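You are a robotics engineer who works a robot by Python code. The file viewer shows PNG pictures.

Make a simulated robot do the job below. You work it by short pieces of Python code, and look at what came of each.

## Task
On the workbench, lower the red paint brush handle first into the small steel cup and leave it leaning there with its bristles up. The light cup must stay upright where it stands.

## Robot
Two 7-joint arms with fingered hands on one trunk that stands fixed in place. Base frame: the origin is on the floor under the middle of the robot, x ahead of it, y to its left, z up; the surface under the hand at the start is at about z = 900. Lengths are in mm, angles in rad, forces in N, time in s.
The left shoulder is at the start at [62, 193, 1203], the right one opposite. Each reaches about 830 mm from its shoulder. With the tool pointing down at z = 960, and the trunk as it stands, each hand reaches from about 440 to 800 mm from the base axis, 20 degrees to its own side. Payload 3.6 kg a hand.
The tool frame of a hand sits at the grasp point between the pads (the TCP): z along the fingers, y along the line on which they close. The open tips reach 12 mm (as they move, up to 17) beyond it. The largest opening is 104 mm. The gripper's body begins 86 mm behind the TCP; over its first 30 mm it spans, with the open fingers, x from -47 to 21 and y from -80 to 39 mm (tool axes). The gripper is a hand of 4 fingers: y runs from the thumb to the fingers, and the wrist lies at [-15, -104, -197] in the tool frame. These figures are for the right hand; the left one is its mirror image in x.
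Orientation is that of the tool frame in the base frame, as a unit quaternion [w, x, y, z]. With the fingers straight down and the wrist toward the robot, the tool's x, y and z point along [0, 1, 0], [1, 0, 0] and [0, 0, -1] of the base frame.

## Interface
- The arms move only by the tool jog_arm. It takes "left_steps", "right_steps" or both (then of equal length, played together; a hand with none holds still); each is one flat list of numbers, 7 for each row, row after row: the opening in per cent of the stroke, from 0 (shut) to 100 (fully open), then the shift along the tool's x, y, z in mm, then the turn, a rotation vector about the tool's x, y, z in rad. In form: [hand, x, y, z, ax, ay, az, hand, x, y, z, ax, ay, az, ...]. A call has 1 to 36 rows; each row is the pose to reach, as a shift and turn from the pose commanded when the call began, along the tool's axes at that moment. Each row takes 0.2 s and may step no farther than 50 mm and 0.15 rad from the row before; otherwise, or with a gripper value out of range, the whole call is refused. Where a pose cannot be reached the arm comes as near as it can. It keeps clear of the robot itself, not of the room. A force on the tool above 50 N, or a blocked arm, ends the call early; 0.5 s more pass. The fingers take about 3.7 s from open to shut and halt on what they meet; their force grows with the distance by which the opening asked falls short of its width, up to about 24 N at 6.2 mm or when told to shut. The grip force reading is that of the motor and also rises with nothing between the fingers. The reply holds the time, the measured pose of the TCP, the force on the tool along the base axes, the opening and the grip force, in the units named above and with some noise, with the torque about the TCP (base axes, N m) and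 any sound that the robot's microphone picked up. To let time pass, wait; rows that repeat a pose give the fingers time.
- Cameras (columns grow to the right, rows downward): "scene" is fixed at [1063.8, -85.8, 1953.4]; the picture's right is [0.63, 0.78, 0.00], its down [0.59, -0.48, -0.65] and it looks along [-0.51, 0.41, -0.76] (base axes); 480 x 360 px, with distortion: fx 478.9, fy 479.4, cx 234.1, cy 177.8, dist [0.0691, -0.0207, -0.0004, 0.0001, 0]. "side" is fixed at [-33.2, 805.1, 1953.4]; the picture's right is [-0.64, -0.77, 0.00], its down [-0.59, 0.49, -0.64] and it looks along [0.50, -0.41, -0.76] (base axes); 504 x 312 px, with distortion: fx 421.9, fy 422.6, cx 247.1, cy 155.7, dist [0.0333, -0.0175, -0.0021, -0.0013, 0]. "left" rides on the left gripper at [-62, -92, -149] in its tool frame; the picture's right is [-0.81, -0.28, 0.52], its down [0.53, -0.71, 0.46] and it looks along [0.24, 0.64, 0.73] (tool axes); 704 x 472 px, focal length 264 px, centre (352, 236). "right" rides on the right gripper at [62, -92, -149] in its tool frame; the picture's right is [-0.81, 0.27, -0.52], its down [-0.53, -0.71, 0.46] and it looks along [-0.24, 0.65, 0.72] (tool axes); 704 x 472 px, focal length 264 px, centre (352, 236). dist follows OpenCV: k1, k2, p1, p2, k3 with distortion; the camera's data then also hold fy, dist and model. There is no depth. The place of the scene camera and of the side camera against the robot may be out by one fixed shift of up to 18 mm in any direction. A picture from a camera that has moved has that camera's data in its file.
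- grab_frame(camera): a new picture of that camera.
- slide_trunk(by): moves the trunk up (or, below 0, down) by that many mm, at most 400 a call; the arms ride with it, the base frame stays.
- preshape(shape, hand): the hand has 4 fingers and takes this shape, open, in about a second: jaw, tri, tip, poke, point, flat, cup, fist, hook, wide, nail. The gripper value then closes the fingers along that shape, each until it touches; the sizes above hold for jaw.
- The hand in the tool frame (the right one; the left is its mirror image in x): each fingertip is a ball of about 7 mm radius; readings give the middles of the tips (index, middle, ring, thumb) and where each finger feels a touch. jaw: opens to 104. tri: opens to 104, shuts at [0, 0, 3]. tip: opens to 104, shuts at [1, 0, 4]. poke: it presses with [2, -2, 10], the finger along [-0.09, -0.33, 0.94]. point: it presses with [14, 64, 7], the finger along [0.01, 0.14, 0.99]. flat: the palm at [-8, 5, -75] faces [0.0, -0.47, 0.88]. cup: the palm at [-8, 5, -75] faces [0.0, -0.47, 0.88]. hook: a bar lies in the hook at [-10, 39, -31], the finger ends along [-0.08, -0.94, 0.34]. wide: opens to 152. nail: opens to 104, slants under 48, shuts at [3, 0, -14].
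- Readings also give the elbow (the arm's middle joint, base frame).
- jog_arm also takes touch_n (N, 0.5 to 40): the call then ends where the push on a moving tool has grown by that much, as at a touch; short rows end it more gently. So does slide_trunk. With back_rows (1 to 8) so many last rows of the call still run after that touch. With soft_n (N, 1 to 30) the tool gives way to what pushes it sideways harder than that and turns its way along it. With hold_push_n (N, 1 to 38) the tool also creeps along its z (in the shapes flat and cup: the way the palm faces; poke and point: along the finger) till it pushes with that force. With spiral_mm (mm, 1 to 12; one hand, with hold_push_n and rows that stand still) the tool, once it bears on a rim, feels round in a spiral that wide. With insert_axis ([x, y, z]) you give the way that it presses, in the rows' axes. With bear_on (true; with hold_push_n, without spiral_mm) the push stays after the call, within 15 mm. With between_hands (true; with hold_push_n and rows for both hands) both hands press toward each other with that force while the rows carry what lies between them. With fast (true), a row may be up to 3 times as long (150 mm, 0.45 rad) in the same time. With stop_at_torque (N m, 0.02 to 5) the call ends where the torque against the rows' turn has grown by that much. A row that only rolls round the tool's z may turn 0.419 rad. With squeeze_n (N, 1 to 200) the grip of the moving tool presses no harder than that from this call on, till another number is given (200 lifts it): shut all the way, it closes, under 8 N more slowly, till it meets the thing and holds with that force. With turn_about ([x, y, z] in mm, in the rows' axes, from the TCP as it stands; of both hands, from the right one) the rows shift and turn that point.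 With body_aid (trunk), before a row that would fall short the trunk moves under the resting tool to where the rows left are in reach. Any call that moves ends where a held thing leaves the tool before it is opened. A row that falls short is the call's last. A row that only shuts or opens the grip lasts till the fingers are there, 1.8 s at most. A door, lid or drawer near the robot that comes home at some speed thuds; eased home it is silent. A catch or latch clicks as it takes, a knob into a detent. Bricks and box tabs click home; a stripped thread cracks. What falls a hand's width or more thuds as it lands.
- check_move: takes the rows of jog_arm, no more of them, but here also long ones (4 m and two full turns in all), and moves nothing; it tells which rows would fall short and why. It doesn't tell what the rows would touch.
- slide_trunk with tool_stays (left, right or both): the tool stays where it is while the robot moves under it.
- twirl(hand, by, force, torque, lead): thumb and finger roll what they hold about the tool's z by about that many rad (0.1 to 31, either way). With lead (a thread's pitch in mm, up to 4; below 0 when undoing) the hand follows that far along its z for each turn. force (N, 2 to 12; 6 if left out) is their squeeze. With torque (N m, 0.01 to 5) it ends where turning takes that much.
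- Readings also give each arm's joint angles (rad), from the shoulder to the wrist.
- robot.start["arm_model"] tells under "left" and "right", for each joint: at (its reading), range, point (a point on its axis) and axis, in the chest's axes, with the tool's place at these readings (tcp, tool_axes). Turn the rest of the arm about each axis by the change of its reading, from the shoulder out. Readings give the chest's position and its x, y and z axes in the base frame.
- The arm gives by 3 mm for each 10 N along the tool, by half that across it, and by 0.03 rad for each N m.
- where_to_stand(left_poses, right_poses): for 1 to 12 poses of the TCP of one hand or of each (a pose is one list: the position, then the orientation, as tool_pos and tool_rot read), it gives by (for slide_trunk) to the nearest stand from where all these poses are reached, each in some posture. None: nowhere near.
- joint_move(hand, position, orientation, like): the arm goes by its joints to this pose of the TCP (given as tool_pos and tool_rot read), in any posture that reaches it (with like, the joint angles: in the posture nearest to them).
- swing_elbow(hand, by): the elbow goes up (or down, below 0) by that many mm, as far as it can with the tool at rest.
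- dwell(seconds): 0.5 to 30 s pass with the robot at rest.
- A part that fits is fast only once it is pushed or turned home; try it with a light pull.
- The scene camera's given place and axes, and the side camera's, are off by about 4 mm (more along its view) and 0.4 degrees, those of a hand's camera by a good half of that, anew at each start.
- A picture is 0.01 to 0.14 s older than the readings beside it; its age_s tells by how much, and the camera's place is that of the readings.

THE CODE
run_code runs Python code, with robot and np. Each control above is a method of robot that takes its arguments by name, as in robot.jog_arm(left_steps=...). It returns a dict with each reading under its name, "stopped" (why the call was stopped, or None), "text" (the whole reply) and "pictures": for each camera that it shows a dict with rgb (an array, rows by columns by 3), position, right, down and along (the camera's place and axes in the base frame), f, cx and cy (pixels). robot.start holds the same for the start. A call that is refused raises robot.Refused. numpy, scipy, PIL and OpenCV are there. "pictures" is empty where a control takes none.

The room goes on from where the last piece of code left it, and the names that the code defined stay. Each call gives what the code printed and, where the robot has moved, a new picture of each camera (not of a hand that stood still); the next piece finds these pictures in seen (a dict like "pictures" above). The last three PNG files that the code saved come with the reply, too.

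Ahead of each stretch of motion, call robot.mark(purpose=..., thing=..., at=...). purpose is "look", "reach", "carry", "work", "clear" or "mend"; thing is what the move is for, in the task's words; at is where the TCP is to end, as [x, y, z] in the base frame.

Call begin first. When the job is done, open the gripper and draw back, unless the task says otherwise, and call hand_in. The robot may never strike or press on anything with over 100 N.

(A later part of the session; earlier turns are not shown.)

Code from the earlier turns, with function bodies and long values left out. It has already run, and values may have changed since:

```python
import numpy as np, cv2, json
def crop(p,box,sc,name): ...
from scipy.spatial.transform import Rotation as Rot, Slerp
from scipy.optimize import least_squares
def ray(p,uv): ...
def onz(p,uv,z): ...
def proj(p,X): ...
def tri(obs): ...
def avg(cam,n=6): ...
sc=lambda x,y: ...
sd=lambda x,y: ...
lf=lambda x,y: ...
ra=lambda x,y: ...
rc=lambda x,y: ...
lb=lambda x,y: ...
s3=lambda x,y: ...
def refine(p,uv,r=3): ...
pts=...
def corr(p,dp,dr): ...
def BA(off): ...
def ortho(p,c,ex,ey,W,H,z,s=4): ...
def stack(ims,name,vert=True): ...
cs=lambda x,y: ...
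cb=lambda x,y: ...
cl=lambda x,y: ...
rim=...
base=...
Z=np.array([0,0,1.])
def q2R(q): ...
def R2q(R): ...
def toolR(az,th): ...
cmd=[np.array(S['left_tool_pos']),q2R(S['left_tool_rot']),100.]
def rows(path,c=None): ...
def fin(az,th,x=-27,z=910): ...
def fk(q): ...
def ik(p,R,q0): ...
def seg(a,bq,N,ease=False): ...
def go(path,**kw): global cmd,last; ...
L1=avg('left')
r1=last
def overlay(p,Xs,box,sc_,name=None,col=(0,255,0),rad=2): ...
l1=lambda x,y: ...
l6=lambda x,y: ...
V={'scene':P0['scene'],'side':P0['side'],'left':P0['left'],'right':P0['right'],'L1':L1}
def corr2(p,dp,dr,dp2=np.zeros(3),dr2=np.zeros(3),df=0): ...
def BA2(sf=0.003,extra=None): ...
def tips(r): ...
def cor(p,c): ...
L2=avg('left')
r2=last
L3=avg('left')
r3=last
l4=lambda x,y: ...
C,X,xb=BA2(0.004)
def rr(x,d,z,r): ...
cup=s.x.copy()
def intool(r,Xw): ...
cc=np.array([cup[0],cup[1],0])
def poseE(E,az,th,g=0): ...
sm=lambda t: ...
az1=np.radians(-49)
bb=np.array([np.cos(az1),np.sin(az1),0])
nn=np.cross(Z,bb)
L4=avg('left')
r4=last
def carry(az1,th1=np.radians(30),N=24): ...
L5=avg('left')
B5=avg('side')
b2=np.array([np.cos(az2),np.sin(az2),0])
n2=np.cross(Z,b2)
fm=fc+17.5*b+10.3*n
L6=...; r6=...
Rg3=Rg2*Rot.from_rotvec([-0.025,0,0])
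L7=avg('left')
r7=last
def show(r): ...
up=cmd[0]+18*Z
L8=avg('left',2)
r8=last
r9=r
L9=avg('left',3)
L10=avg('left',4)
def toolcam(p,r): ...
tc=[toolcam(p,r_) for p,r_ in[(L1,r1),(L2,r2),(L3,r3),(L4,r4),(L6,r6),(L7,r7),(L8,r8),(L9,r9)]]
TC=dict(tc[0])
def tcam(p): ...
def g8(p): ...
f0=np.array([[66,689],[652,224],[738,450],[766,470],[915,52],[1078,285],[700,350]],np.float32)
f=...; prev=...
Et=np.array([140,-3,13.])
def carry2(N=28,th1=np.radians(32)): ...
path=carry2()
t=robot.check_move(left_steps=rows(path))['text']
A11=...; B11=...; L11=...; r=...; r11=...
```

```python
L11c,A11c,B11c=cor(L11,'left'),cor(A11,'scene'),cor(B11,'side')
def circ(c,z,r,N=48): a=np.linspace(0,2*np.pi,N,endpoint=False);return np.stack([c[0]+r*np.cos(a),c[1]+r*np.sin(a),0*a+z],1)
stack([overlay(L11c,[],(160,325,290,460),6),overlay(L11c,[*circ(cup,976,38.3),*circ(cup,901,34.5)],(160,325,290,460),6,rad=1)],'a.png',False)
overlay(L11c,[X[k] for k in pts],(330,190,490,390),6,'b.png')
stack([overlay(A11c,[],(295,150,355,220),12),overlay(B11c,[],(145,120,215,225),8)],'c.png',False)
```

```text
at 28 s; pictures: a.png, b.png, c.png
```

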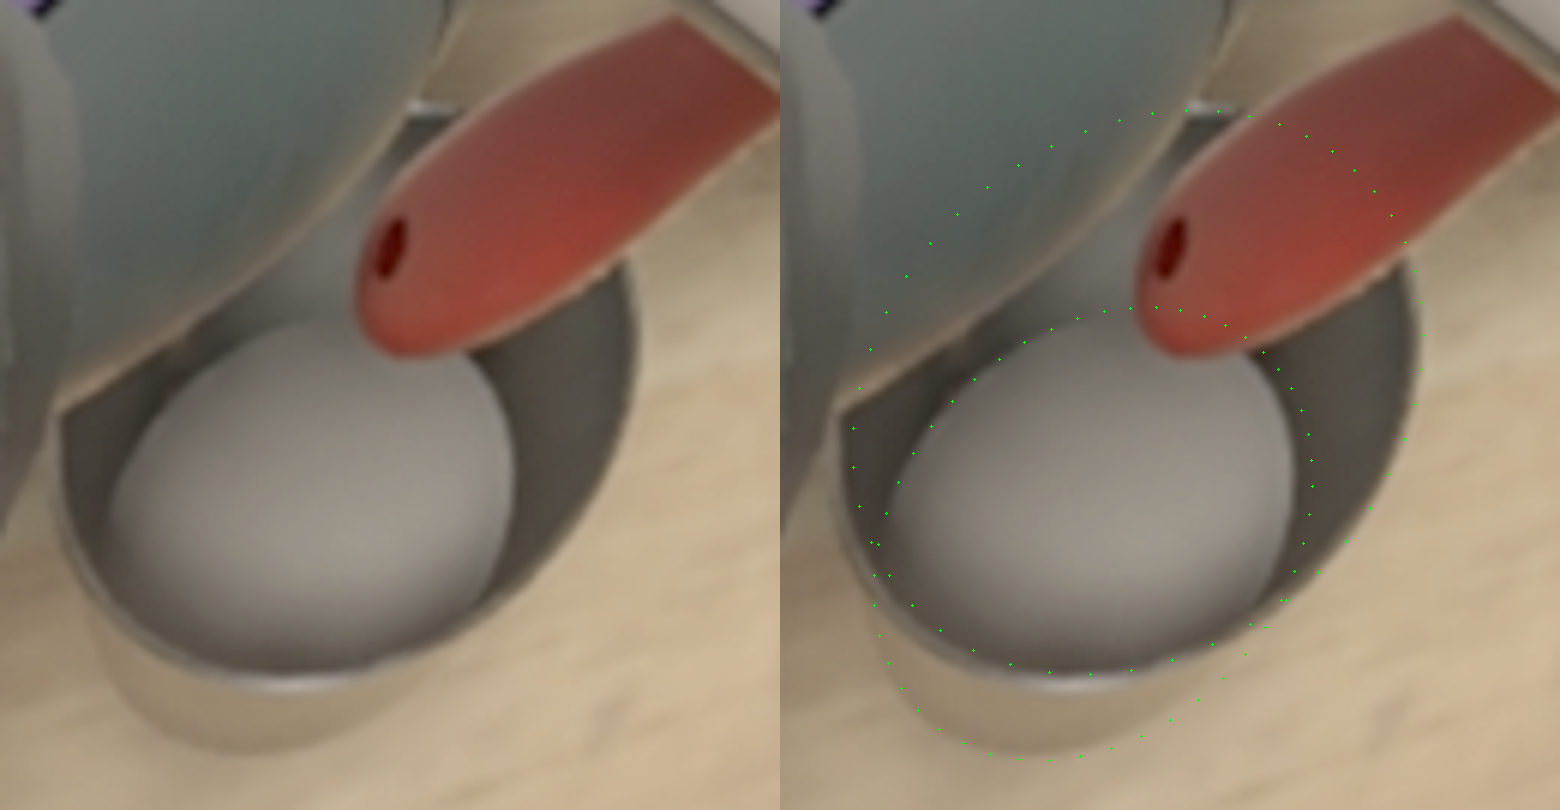

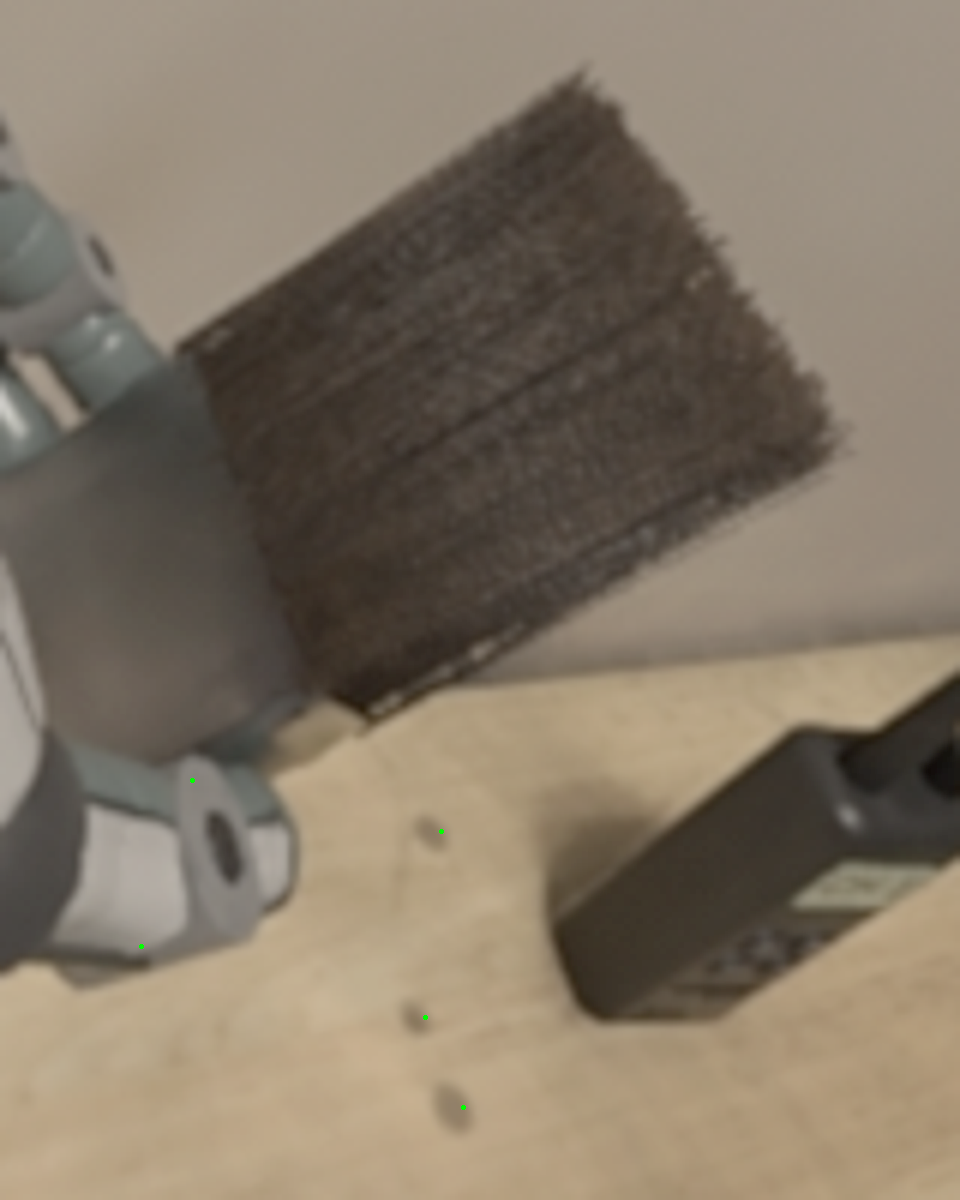

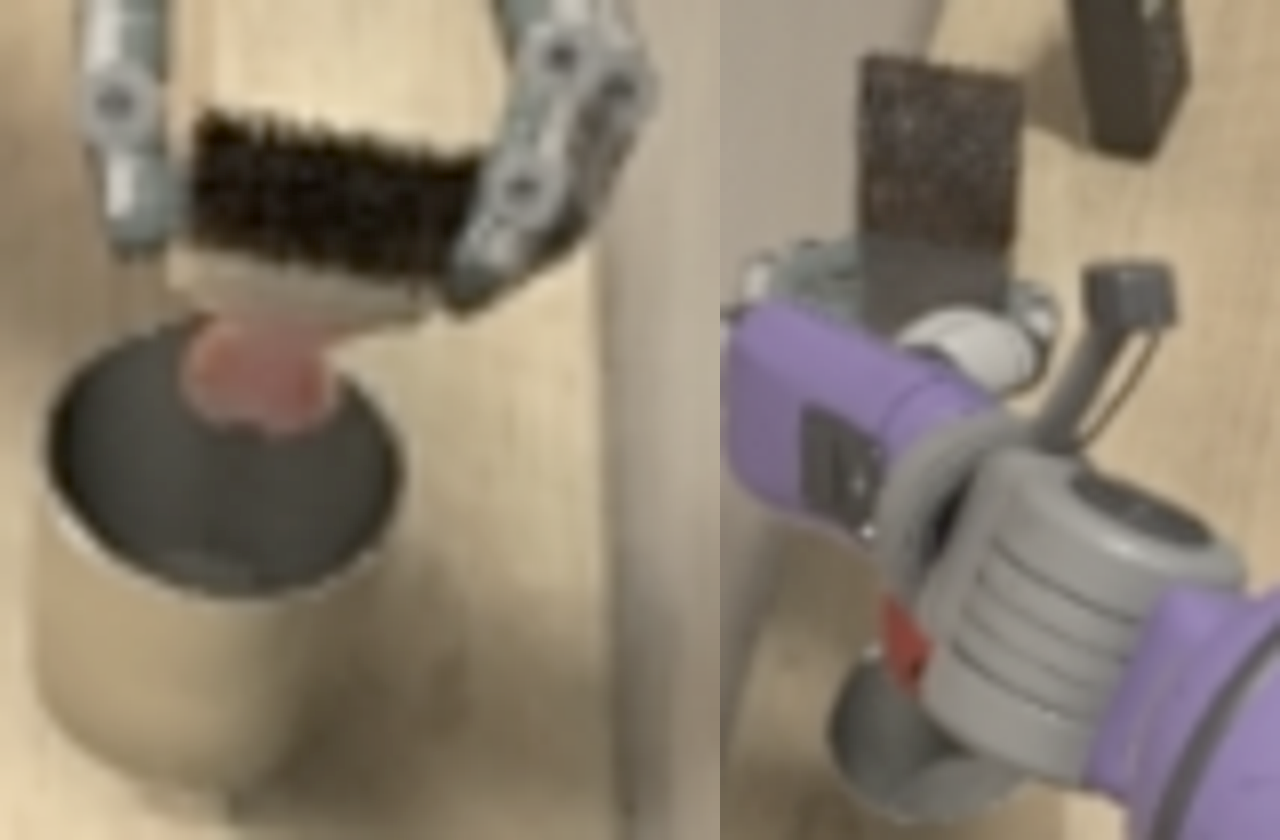

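```python
ca=lambda x,y:(160+x/6-.5,325+y/6-.5)
cb6=lambda x,y:(330+x/6-.5,190+y/6-.5)
V['L11']=L11
pts['k3']['L11']=cb6(431,832);pts['k4']['L11']=cb6(416,1016);pts['k5']['L11']=cb6(453,1107)
C,X,xb=BA2(0.004)
zt=X['k1'][2]
rim['L11']=[ca(*p) for p in[(61,440),(72,520),(120,615),(200,663),(290,677),(390,657),(480,603),(560,520),(612,425),(630,340),(618,268),(430,114)]]
fl11=[ca(*p) for p in[(108,520),(135,445),(195,368),(270,326),(465,352),(503,410),(514,480),(503,560),(480,600)]]
base['L11']=[ca(*p) for p in[(97,655),(130,712),(190,745),(260,754),(330,738),(400,700)]]
s=least_squares(lambda x:rr(x,rim,x[2],x[3]),[566,567,975,38]);print('rim all',s.x,np.std(s.fun));cup=s.x.copy()
s=least_squares(lambda x:rr(x,{'L11':rim['L11']},cup[2],x[2]),[566,567,38]);print('rim L11',s.x,np.std(s.fun))
s=least_squares(lambda x:rr(x,base,zt,x[2]),[566,567,38]);print('base',s.x,np.std(s.fun))
for dz in(2,4,6):
    s=least_squares(lambda x:rr(x,{'L11':fl11},zt+dz,x[2]),[566,567,33]);print('floor',dz,s.x,np.std(s.fun))
# brush features from when it lay on the bench (L6)
L6c=cor(L6,'left');zb=X['f1'][2]
F6={'hole':onz(L6c,l4(66.5,688.5),zb),'ff':onz(L6c,l4(648,224),zb),'fn':onz(L6c,l4(737,448),zb),'fb':onz(L6c,l4(770,471),zt+2),'tf':onz(L6c,l4(918,42),zb-3),'tn':onz(L6c,l4(1088,290),zt+5)}
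F6={k:intool(r6,v) for k,v in F6.items()};print(F6)
obs={'hole':ca(391,247),'ff':cb6(185,362),'fn':cb6(315,693),'fb':cb6(368,725),'tf':cb6(583,68),'tn':cb6(843,440)}
T11=np.array(r11['left_tool_pos']);R11=q2R(r11['left_tool_rot'])
L11c,A11c,B11c=cor(L11,'left'),cor(A11,'scene'),cor(B11,'side')
hs=(145+(912-720)/8-.5,120+667/8-.5);ha=(295+248/12-.5,150+430/12-.5)
def bp(x,P): return Rot.from_rotvec(x[3:]).apply(P-np.array([0,0,4.]))+np.array([0,0,4.])+x[:3]
def res(x):
    W=lambda P:T11+R11.apply(bp(x,P))
    r=[(proj(L11c,W(F6[k]))[0]-obs[k])/(0.3 if k=='hole' else 1.0) for k in obs]
    r+=[(proj(B11c,W(F6['hole']))[0]-hs)/.6,(proj(A11c,W(F6['hole']+[0,0,13]))[0]-ha)/.8]
    return np.r_[np.concatenate(r),x[:3]/1.5,x[3:]/0.08]
s=least_squares(res,np.zeros(6));xp=s.x;print(xp,s.fun)
print('hole tool',bp(xp,F6['hole']))
stack([ortho(L6c,fm,b2,n2,300,80,z) for z in (zb,(zb+zt)/2)]+[ortho(cor(L5,'left'),fm,b2,n2,300,80,(zb+zt)/2),ortho(cor(B5,'side'),fm,b2,n2,300,80,(zb+zt)/2)],'a.png')
```

```text
cost 27.794679447286896 z 899.8056076896361 1.2249355904160157 shift [-10.29    1.629  -8.386] df [ 0.002 -0.002 -0.001  0.005]
[[-0.333  0.686  1.496 -0.004 -0.002 -0.005]
 [ 0.077  0.485 -1.859 -0.002  0.001 -0.002]
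 [ 1.168 -0.332 -2.804 -0.001  0.002  0.001]
 [-1.142 -0.004  2.033 -0.001 -0.001 -0.   ]]
[[-0.311  0.043  0.144 -0.     0.001 -0.001]
 [ 0.052  0.19  -0.302  0.     0.001  0.   ]
 [ 0.125  0.284  0.689  0.001  0.001  0.   ]
 [ 0.188 -0.252 -0.656 -0.    -0.     0.   ]
 [ 0.009 -0.276  0.175 -0.001 -0.001 -0.001]]
rim all [564.387 566.972 975.123  38.508] 0.7500774640454562
rim L11 [564.101 566.833  37.97 ] 0.3567788851463124
base [565.28  567.075  34.058] 0.5979599770915731
floor 2 [564.992 566.865  32.985] 0.5408380982689447
floor 4 [564.497 566.649  32.798] 0.5377845074661907
floor 6 [564.002 566.433  32.612] 0.5347309166637931
{'hole': array([138.333,   0.627,  -2.   ]), 'ff': array([-15.28 ,  22.409,  -1.212]), 'fn': array([-15.159, -24.107,  -1.131]), 'fb': array([-15.395, -25.181,  10.122]), 'tf': array([-73.058,  27.046,   2.09 ]), 'tn': array([-72.244, -25.263,   7.427])}
[-1.306  1.847 -1.552  0.011 -0.059  0.006] [ 0.137  0.085  0.246 -0.596 -0.104 -0.079  0.348  0.163  0.247  0.343 -0.301  0.301  0.685  1.907  0.825  0.248 -0.87   1.231 -1.035  0.143 -0.743
  0.08 ]
hole tool [137.132   3.384   4.688]
at 28 s; pictures: a.png
```

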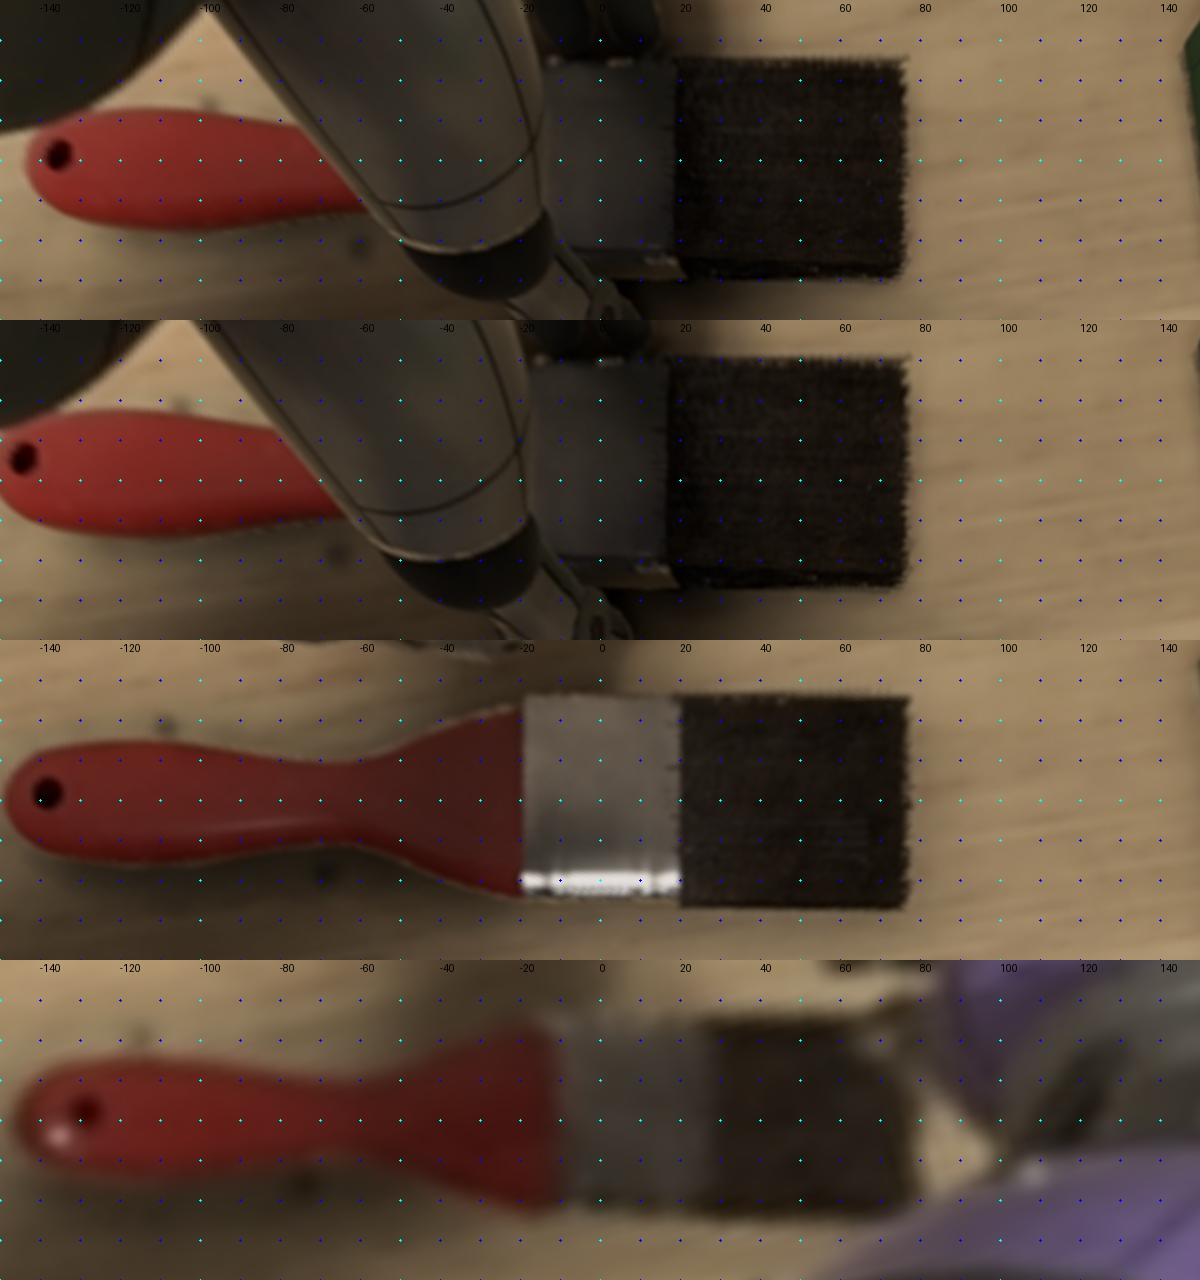

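```python
cc=np.array([564.4,566.9,0])
Et=bp(xp,F6['hole']+[4,-.7,6.7])
ax=F6['hole']+[0,-.7,0]-(F6['ff']+F6['fn'])/2;ax[2]=0
Rb=Rot.from_rotvec(xp[3:])*Rot.from_rotvec([0,0,np.arctan2(ax[1],ax[0])])
off=np.array([.4,1.3,1.2])
def poseB(x,z,th,y=0,g=0):
    R=toolR(az1,np.radians(th))*Rb.inv();return (cc+x*bb+y*nn+z*Z-R.apply(Et)+off,R,g)
def state(r):
    R=q2R(r['left_tool_rot']);E=np.array(r['left_tool_pos'])+R.apply(Et)-cc;a=-(R*Rb).apply([1,0,0])
    return np.array([E@bb,E@nn,E[2],np.degrees(np.arctan2(a@bb,a[2])),np.degrees(np.arcsin(a@nn))])
print(Et,state(r11))
path=seg(tuple(cmd),poseB(-21,916,35.5),18,True)
t=robot.check_move(left_steps=rows(path+[poseB(-24,909,40)]))['text'];print(t)
if 'every row' in t:
    robot.mark(purpose='carry',thing='red paint brush',at=[float(v) for v in path[-1][0]])
    r=go(path,touch_n=2.5);print(state(r))
    L12=avg('left',3);A12=avg('scene',6);B12=avg('side',6);r12=last
    stack([overlay(p,[],(120,290,340,470),4) for p in (L11,L12)],'a.png')
    stack([overlay(A12,[],(285,150,355,220),12),overlay(B12,[],(135,140,219,245),8)],'b.png',False)
```

```text
[140.732   2.63   11.606] [  3.062   4.78  996.38   28.386  -0.748]
every row is in reach
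left fingertips at the last pose, as now bent (base frame): [[633.0, 533.0, 1022.0], [626.0, 543.0, 1010.0], [613.0, 550.0, 1000.0], [585.0, 496.0, 1018.0]]
time: 32.2
left_tool_pos: [602.7, 523.1, 1034.1]
left_tool_rot: [0.395, 0.367, 0.823, -0.179]
left_contact_force: [-0.2, -0.1, 0.7]
left_moment: [0.0, -0.02, -0.01]
left_opening: 44.3
left_grip_force: 18.3
left_shape: jaw
left_fingertips: [[-6.2, 29.7, 4.4], [11.3, 31.0, 3.1], [26.9, 26.4, -0.3], [0.0, -30.1, 2.8]]
left_touch: [[-6.1, 26.2, 4.1], [11.0, 27.1, 2.4], [26.3, 22.4, 3.7], [0.9, -25.0, 2.8]]
left_joint angles: [-0.672, 1.784, 0.775, 1.229, 2.55, -0.342, 0.25]
left_elbow: [146.5, 491.8, 1219.8]
left joints allow a turn about the tool's z of: [0.0, -1.396]
trunk travel left (down, up): [-433.0, 103.0]
chest position: [45.3, -0.2, 1211.0]
chest axes: [[0.905, 0.0, -0.4254], [0.0, 1.0, 0.0], [0.4254, 0.0001, 0.905]]
stopped None
err [ 0.422 -0.315  0.095] [-0.006 -0.002 -0.002]
[-20.571   1.145 916.866  35.192   0.046]
at 32 s; pictures: scene, left, side, a.png, b.png
```

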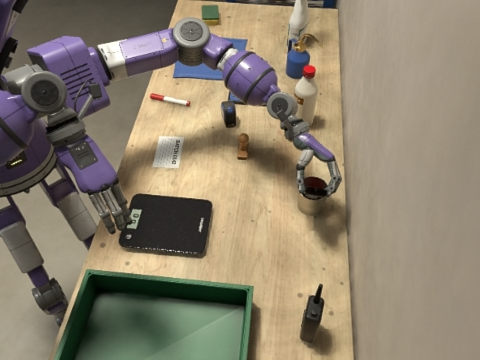

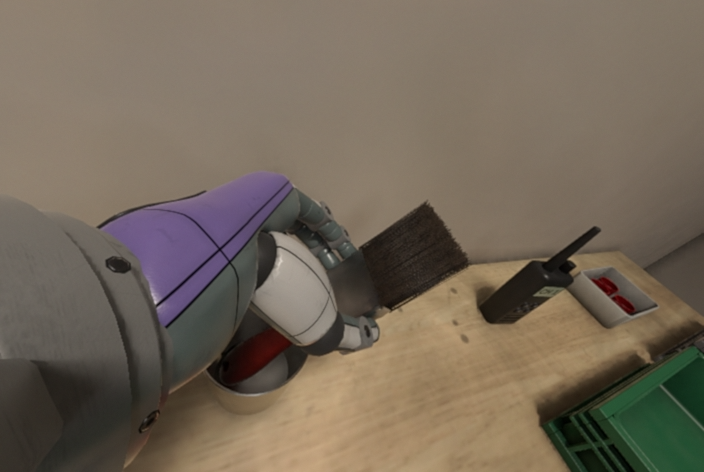

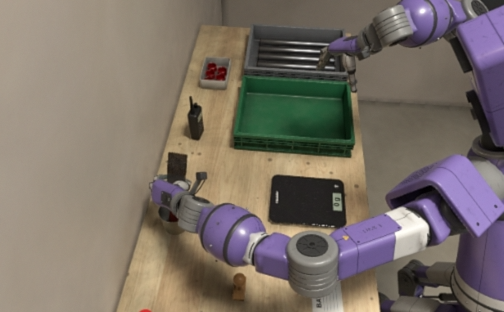

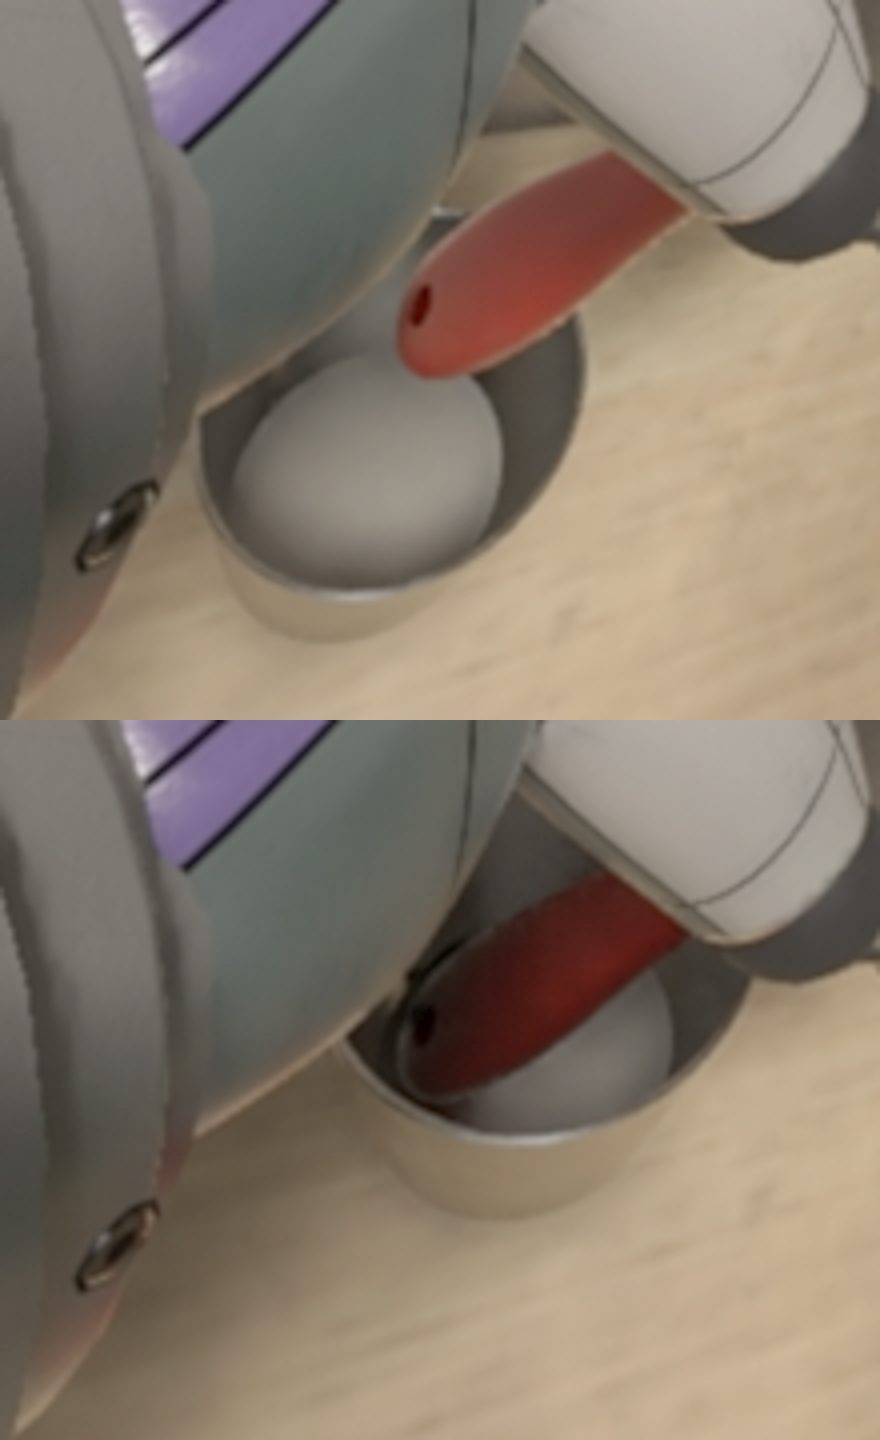

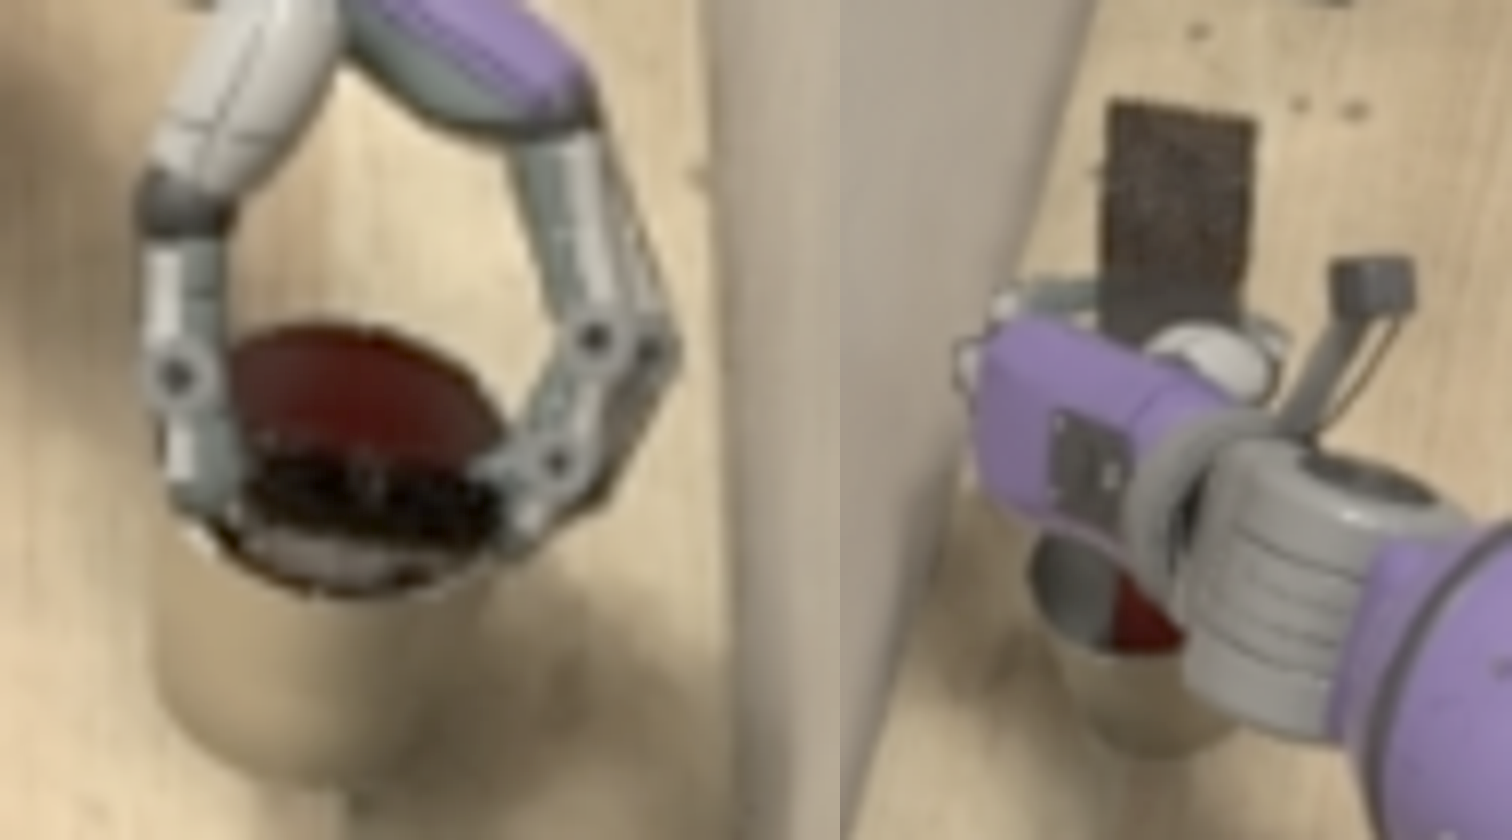

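```python
def bright(p,g=0.6):
    q=dict(p);q['rgb']=(255*(p['rgb']/255.)**g).astype(np.uint8);return q
L12=avg('left',10)
L12c,A12c,B12c=cor(L12,'left'),cor(A12,'scene'),cor(B12,'side')
mod=[*circ(cc,975,38),*circ(cc,900,34.2),*circ(cc,903,32.8)]
def Ew(r): return np.array(r['left_tool_pos'])+q2R(r['left_tool_rot']).apply(Et)
stack([overlay(bright(L12c,.75),[],(195,300,320,425),6),overlay(L12c,mod+[Ew(r12)],(195,300,320,425),6,rad=1)],'a.png',False)
stack([overlay(p,mod[:96],(288,170,340,222),10,rad=1) for p in (C['scene'],A11c,A12c)],'b.png',False)
def rimfit(p,a0=150,a1=300):
    g=cv2.cvtColor(p['rgb'],cv2.COLOR_RGB2GRAY).astype(np.float32);out=[]
    for a in np.radians(np.arange(a0,a1,10)):
        rs=np.arange(33,43,.1);Xs=np.stack([cc[0]+rs*np.cos(a),cc[1]+rs*np.sin(a),rs*0+975],1)
        uv=proj(p,Xs).astype(np.float32);v=cv2.remap(g,uv[None,:,0],uv[None,:,1],cv2.INTER_CUBIC)[0]
        d=np.convolve(np.diff(v),np.ones(7),'same');out.append(rs[np.argmax(d)])
    return np.array(out)
print(rimfit(L11c));print(rimfit(L12c))
```

```text
[38.5 38.2 38.4 40.  40.  38.5 38.6 38.8 39.  39.4 39.3 39.1 39.3 39.  39. ]
[38.2 38.2 38.1 38.  38.  38.6 38.6 38.6 39.1 39.5 39.5 39.6 39.4 39.2 36.8]
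at 32 s; pictures: a.png, b.png
```

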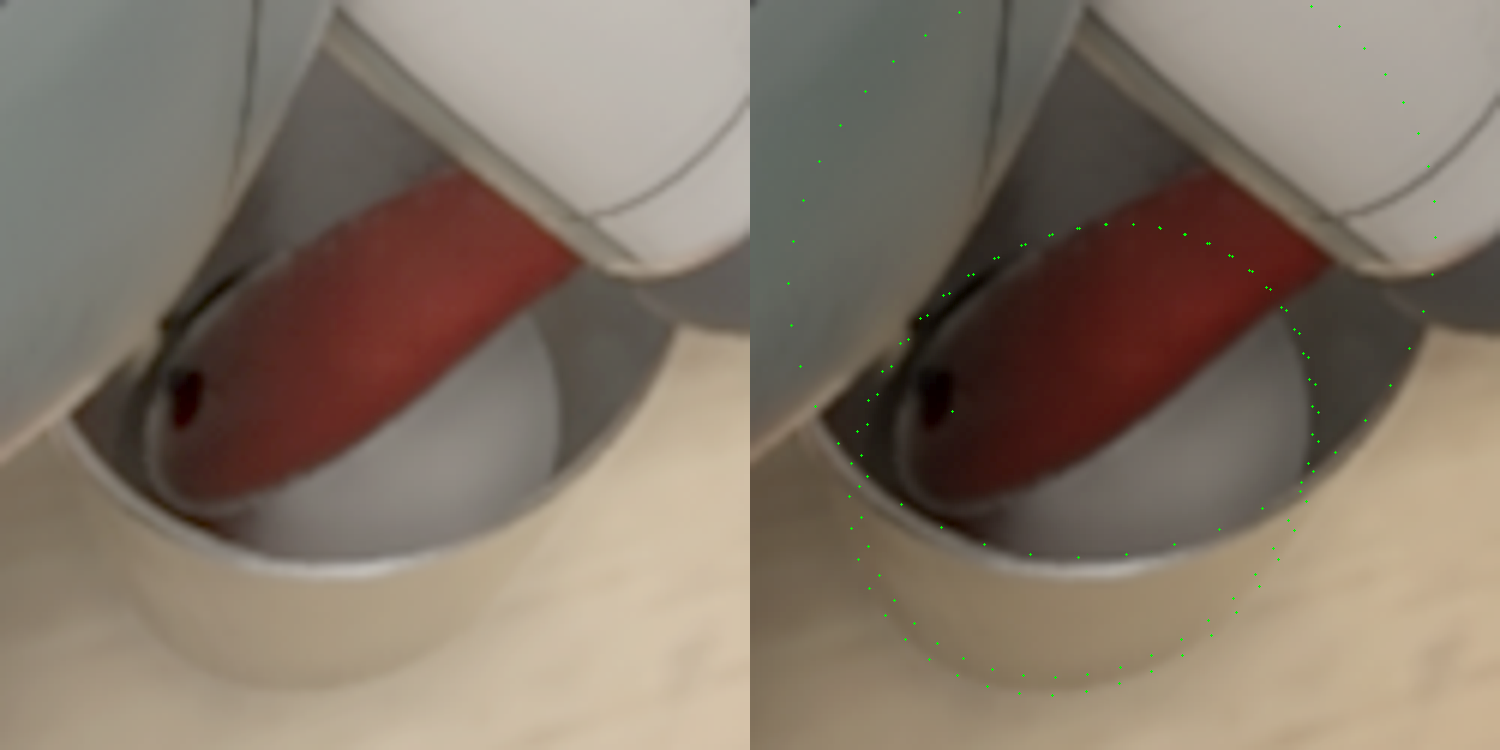

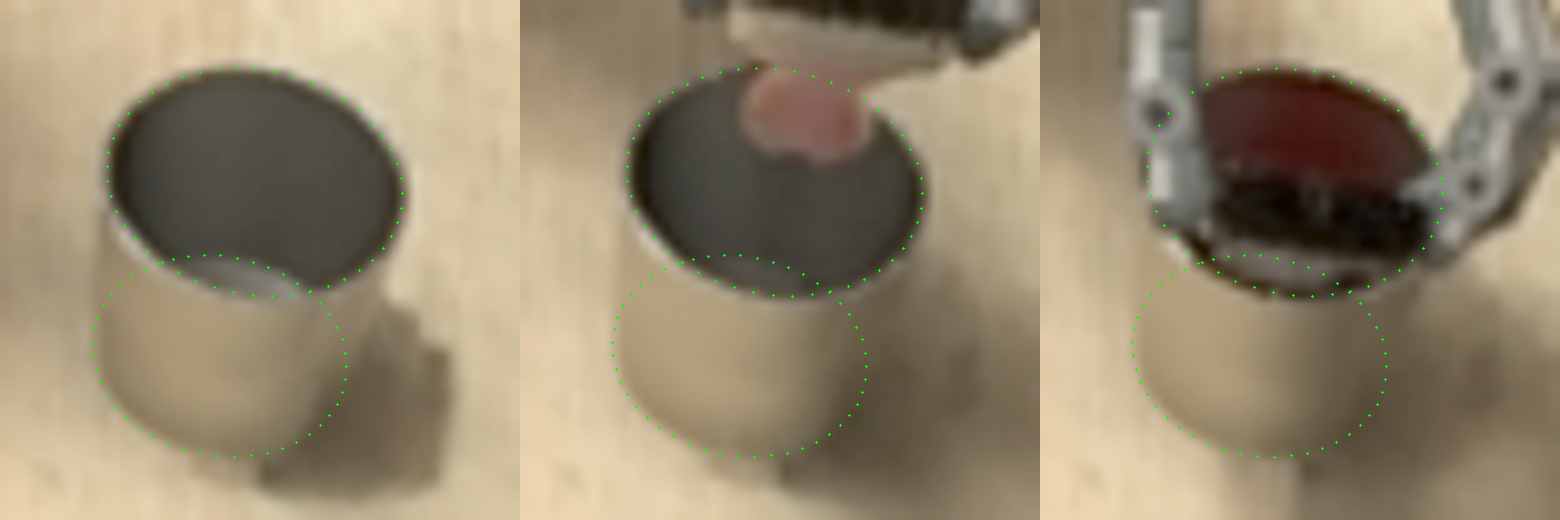

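```python
path=seg(tuple(cmd),poseB(-23.3,906.5,37.4,-.5),14)
robot.mark(purpose='carry',thing='red paint brush',at=[float(v) for v in path[-1][0]])
r=go(path,touch_n=1.0);print(state(r))
def look():
    global Lc,Ac,Bc
    Lc,Ac,Bc=cor(avg('left',6),'left'),cor(avg('scene',6),'scene'),cor(avg('side',3),'side')
    print(rimfit(Lc))
    stack([overlay(bright(L12c,.75),[],(195,300,320,425),6),overlay(bright(Lc,.75),mod[:96],(195,300,320,425),6,rad=1)],'a.png',False)
    stack([overlay(p,mod[:96],(288,170,340,222),14,rad=1) for p in (A12c,Ac)],'b.png',False)
look();L13c,A13c,r13=Lc,Ac,last
```

```text
time: 35.7
left_tool_pos: [603.7, 520.3, 1022.6]
left_tool_rot: [0.381, 0.37, 0.83, -0.171]
left_contact_force: [0.2, -0.3, 0.3]
left_moment: [0.03, 0.0, -0.03]
left_opening: 44.4
left_grip_force: 18.0
left_shape: jaw
left_fingertips: [[-6.2, 29.7, 4.4], [11.3, 31.0, 3.1], [26.9, 26.4, -0.3], [0.0, -30.1, 2.8]]
left_touch: [[-6.2, 25.4, 3.9], [11.5, 25.6, 2.0], [26.3, 23.6, 3.0], [0.0, -24.6, 2.6]]
left_joint angles: [-0.668, 1.799, 0.742, 1.236, 2.517, -0.321, 0.274]
left_elbow: [152.0, 490.3, 1222.0]
left joints allow a turn about the tool's z of: [0.0, -1.396]
trunk travel left (down, up): [-433.0, 103.0]
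chest position: [45.3, -0.4, 1211.0]
chest axes: [[0.905, 0.0, -0.4253], [0.0, 1.0, 0.0], [0.4253, 0.0, 0.905]]
stopped in row 14 (left hand): the force on the tool changed by as much as was asked; the commanded pose now lies on the row's line, as far along as the tool got
stopped stopped in row 14 (left hand): the force on the tool changed by as much as was asked; the commanded pose now lies on the row's line, as far along as the tool got
err [ 0.797 -1.633  0.791] [-0.002 -0.002 -0.   ]
[-21.922   0.202 908.243  37.229  -0.008]
[41.1 38.2 38.2 38.5 38.5 38.7 39.3 39.4 40.  40.5 40.6 40.8 40.5 36.8 34.3]
at 36 s; pictures: scene, left, side, a.png, b.png
```

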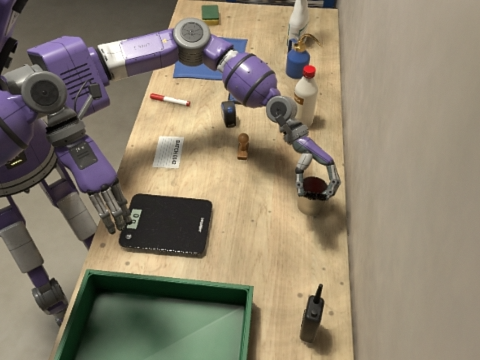

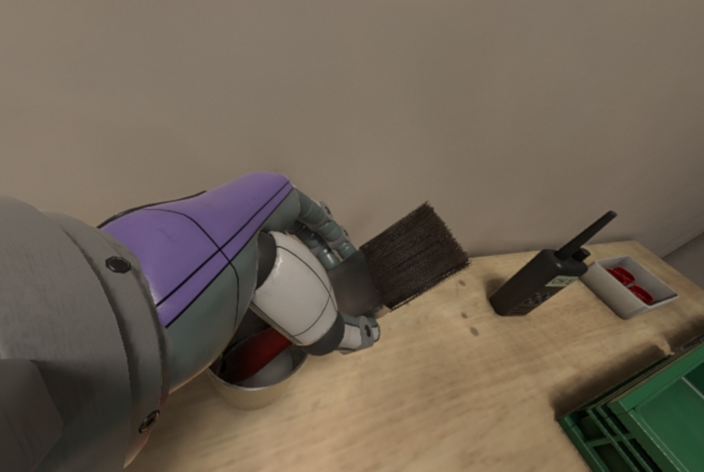

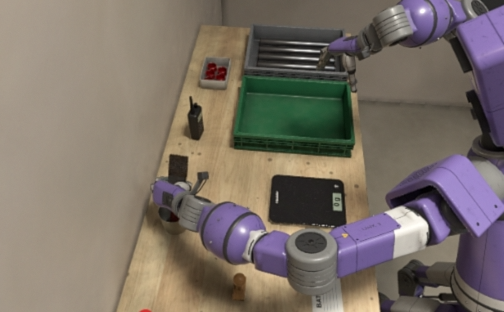

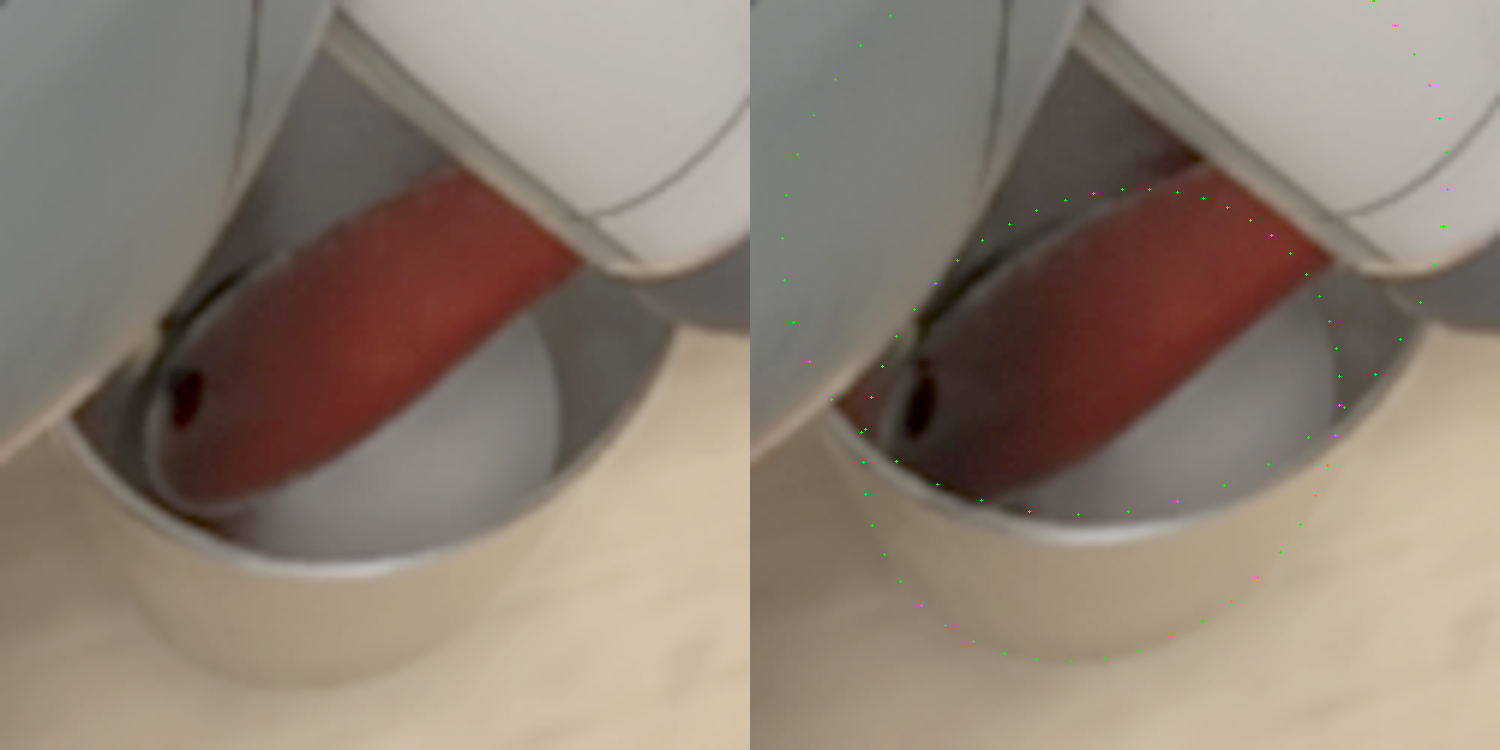

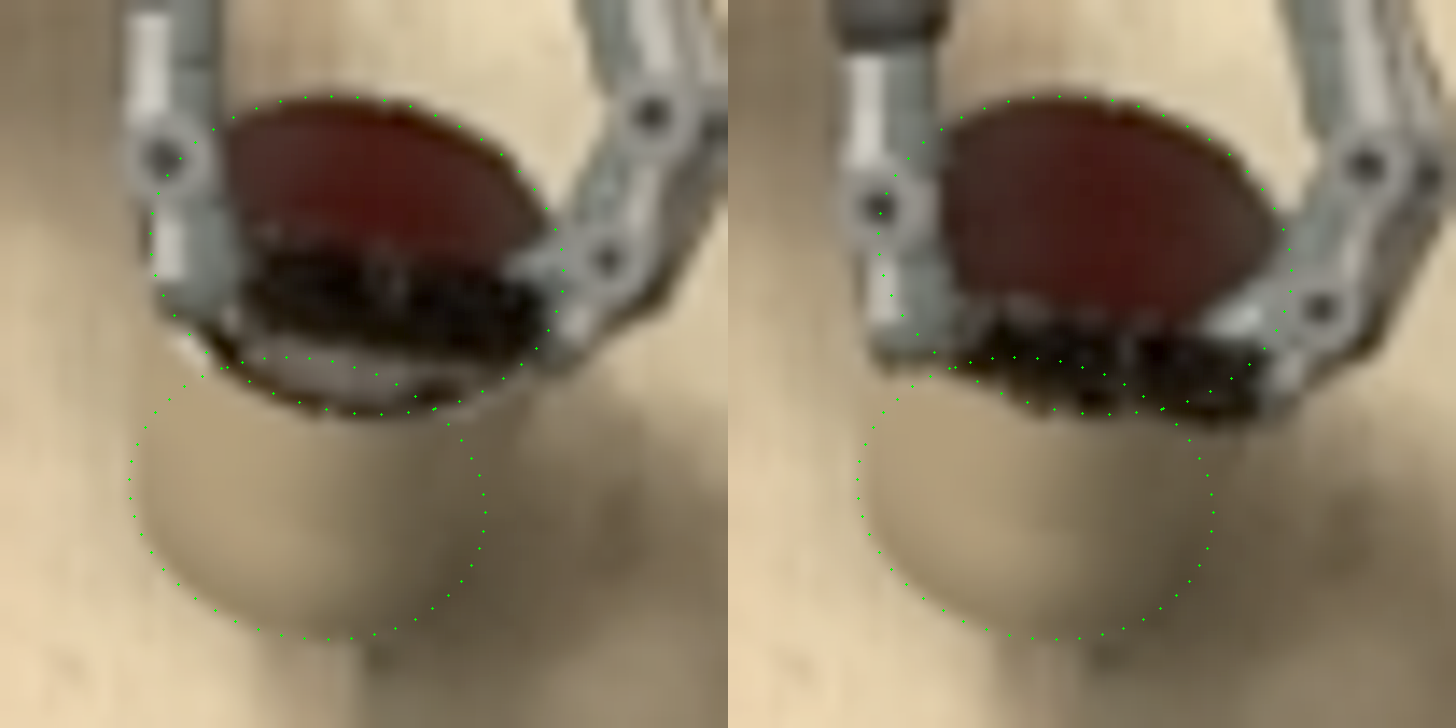

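```python
cmd=[path[-2][0],path[-2][1],0]
E=cmd[0]-off+cmd[1].apply(Et)-cc;print(E@bb,E@nn,E[2])
p2=poseB(E@bb-3.0,E[2]-0.1,37.27+2.1,E@nn)
path=seg(tuple(cmd),p2,6)+[p2]*3
robot.mark(purpose='carry',thing='red paint brush',at=[float(v) for v in p2[0]])
r=go(path,touch_n=2.0);print(state(r))
look();L14c,A14c,r14=Lc,Ac,last
def shift(p,q,box):
    g=lambda a:cv2.cvtColor(a['rgb'],cv2.COLOR_RGB2GRAY).astype(np.float32)[box[1]:box[3],box[0]:box[2]]
    w=np.eye(2,3,dtype=np.float32)
    try: return cv2.findTransformECC(g(p),g(q),w,cv2.MOTION_TRANSLATION,(3,100,1e-6),None,1)[1][:,2]
    except Exception as e: return None
for q in (A13c,A14c): print(shift(A12c,q,(307,173,323,183)),shift(A12c,q,(295,204,312,218)))
```

```text
-23.138699473268748 -0.46428571428567406 907.1743744962608
time: 37.4
left_tool_pos: [603.9, 521.1, 1021.0]
left_tool_rot: [0.37, 0.373, 0.835, -0.167]
left_contact_force: [0.2, 1.0, 1.6]
left_moment: [-0.02, 0.01, -0.03]
left_opening: 44.5
left_grip_force: 17.8
left_shape: jaw
left_fingertips: [[-6.2, 29.7, 4.4], [11.3, 31.0, 3.1], [26.9, 26.4, -0.3], [-0.1, -30.0, 3.3]]
left_touch: [[-6.3, 25.6, 3.5], [11.0, 25.8, 2.9], [26.0, 22.9, 4.9], [-1.1, -24.8, 3.0]]
left_joint angles: [-0.634, 1.815, 0.698, 1.237, 2.473, -0.323, 0.319]
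left_elbow: [154.1, 491.7, 1225.5]
left joints allow a turn about the tool's z of: [0.0, -1.396]
trunk travel left (down, up): [-433.0, 103.0]
chest position: [45.2, -0.4, 1211.0]
chest axes: [[0.905, 0.0, -0.4253], [0.0, 1.0, 0.0001], [0.4253, -0.0001, 0.905]]
stopped in row 6 (left hand): the force on the tool changed by as much as was asked; the commanded pose now lies on the row's line, as far along as the tool got
stopped stopped in row 6 (left hand): the force on the tool changed by as much as was asked; the commanded pose now lies on the row's line, as far along as the tool got
err [ 0.291 -0.076  1.545] [-0.01  -0.006 -0.002]
[-25.339   0.895 908.836  38.72   -0.018]
[39.1 40.1 40.2 40.5 40.5 40.8 41.2 41.1 42.1 41.8 41.4 41.  40.6 33.3 33.3]
[-0.07  -0.048] [0.015 0.041]
[-0.012 -0.258] [-0.041 -0.214]
at 37 s; pictures: scene, side, a.png, b.png
```

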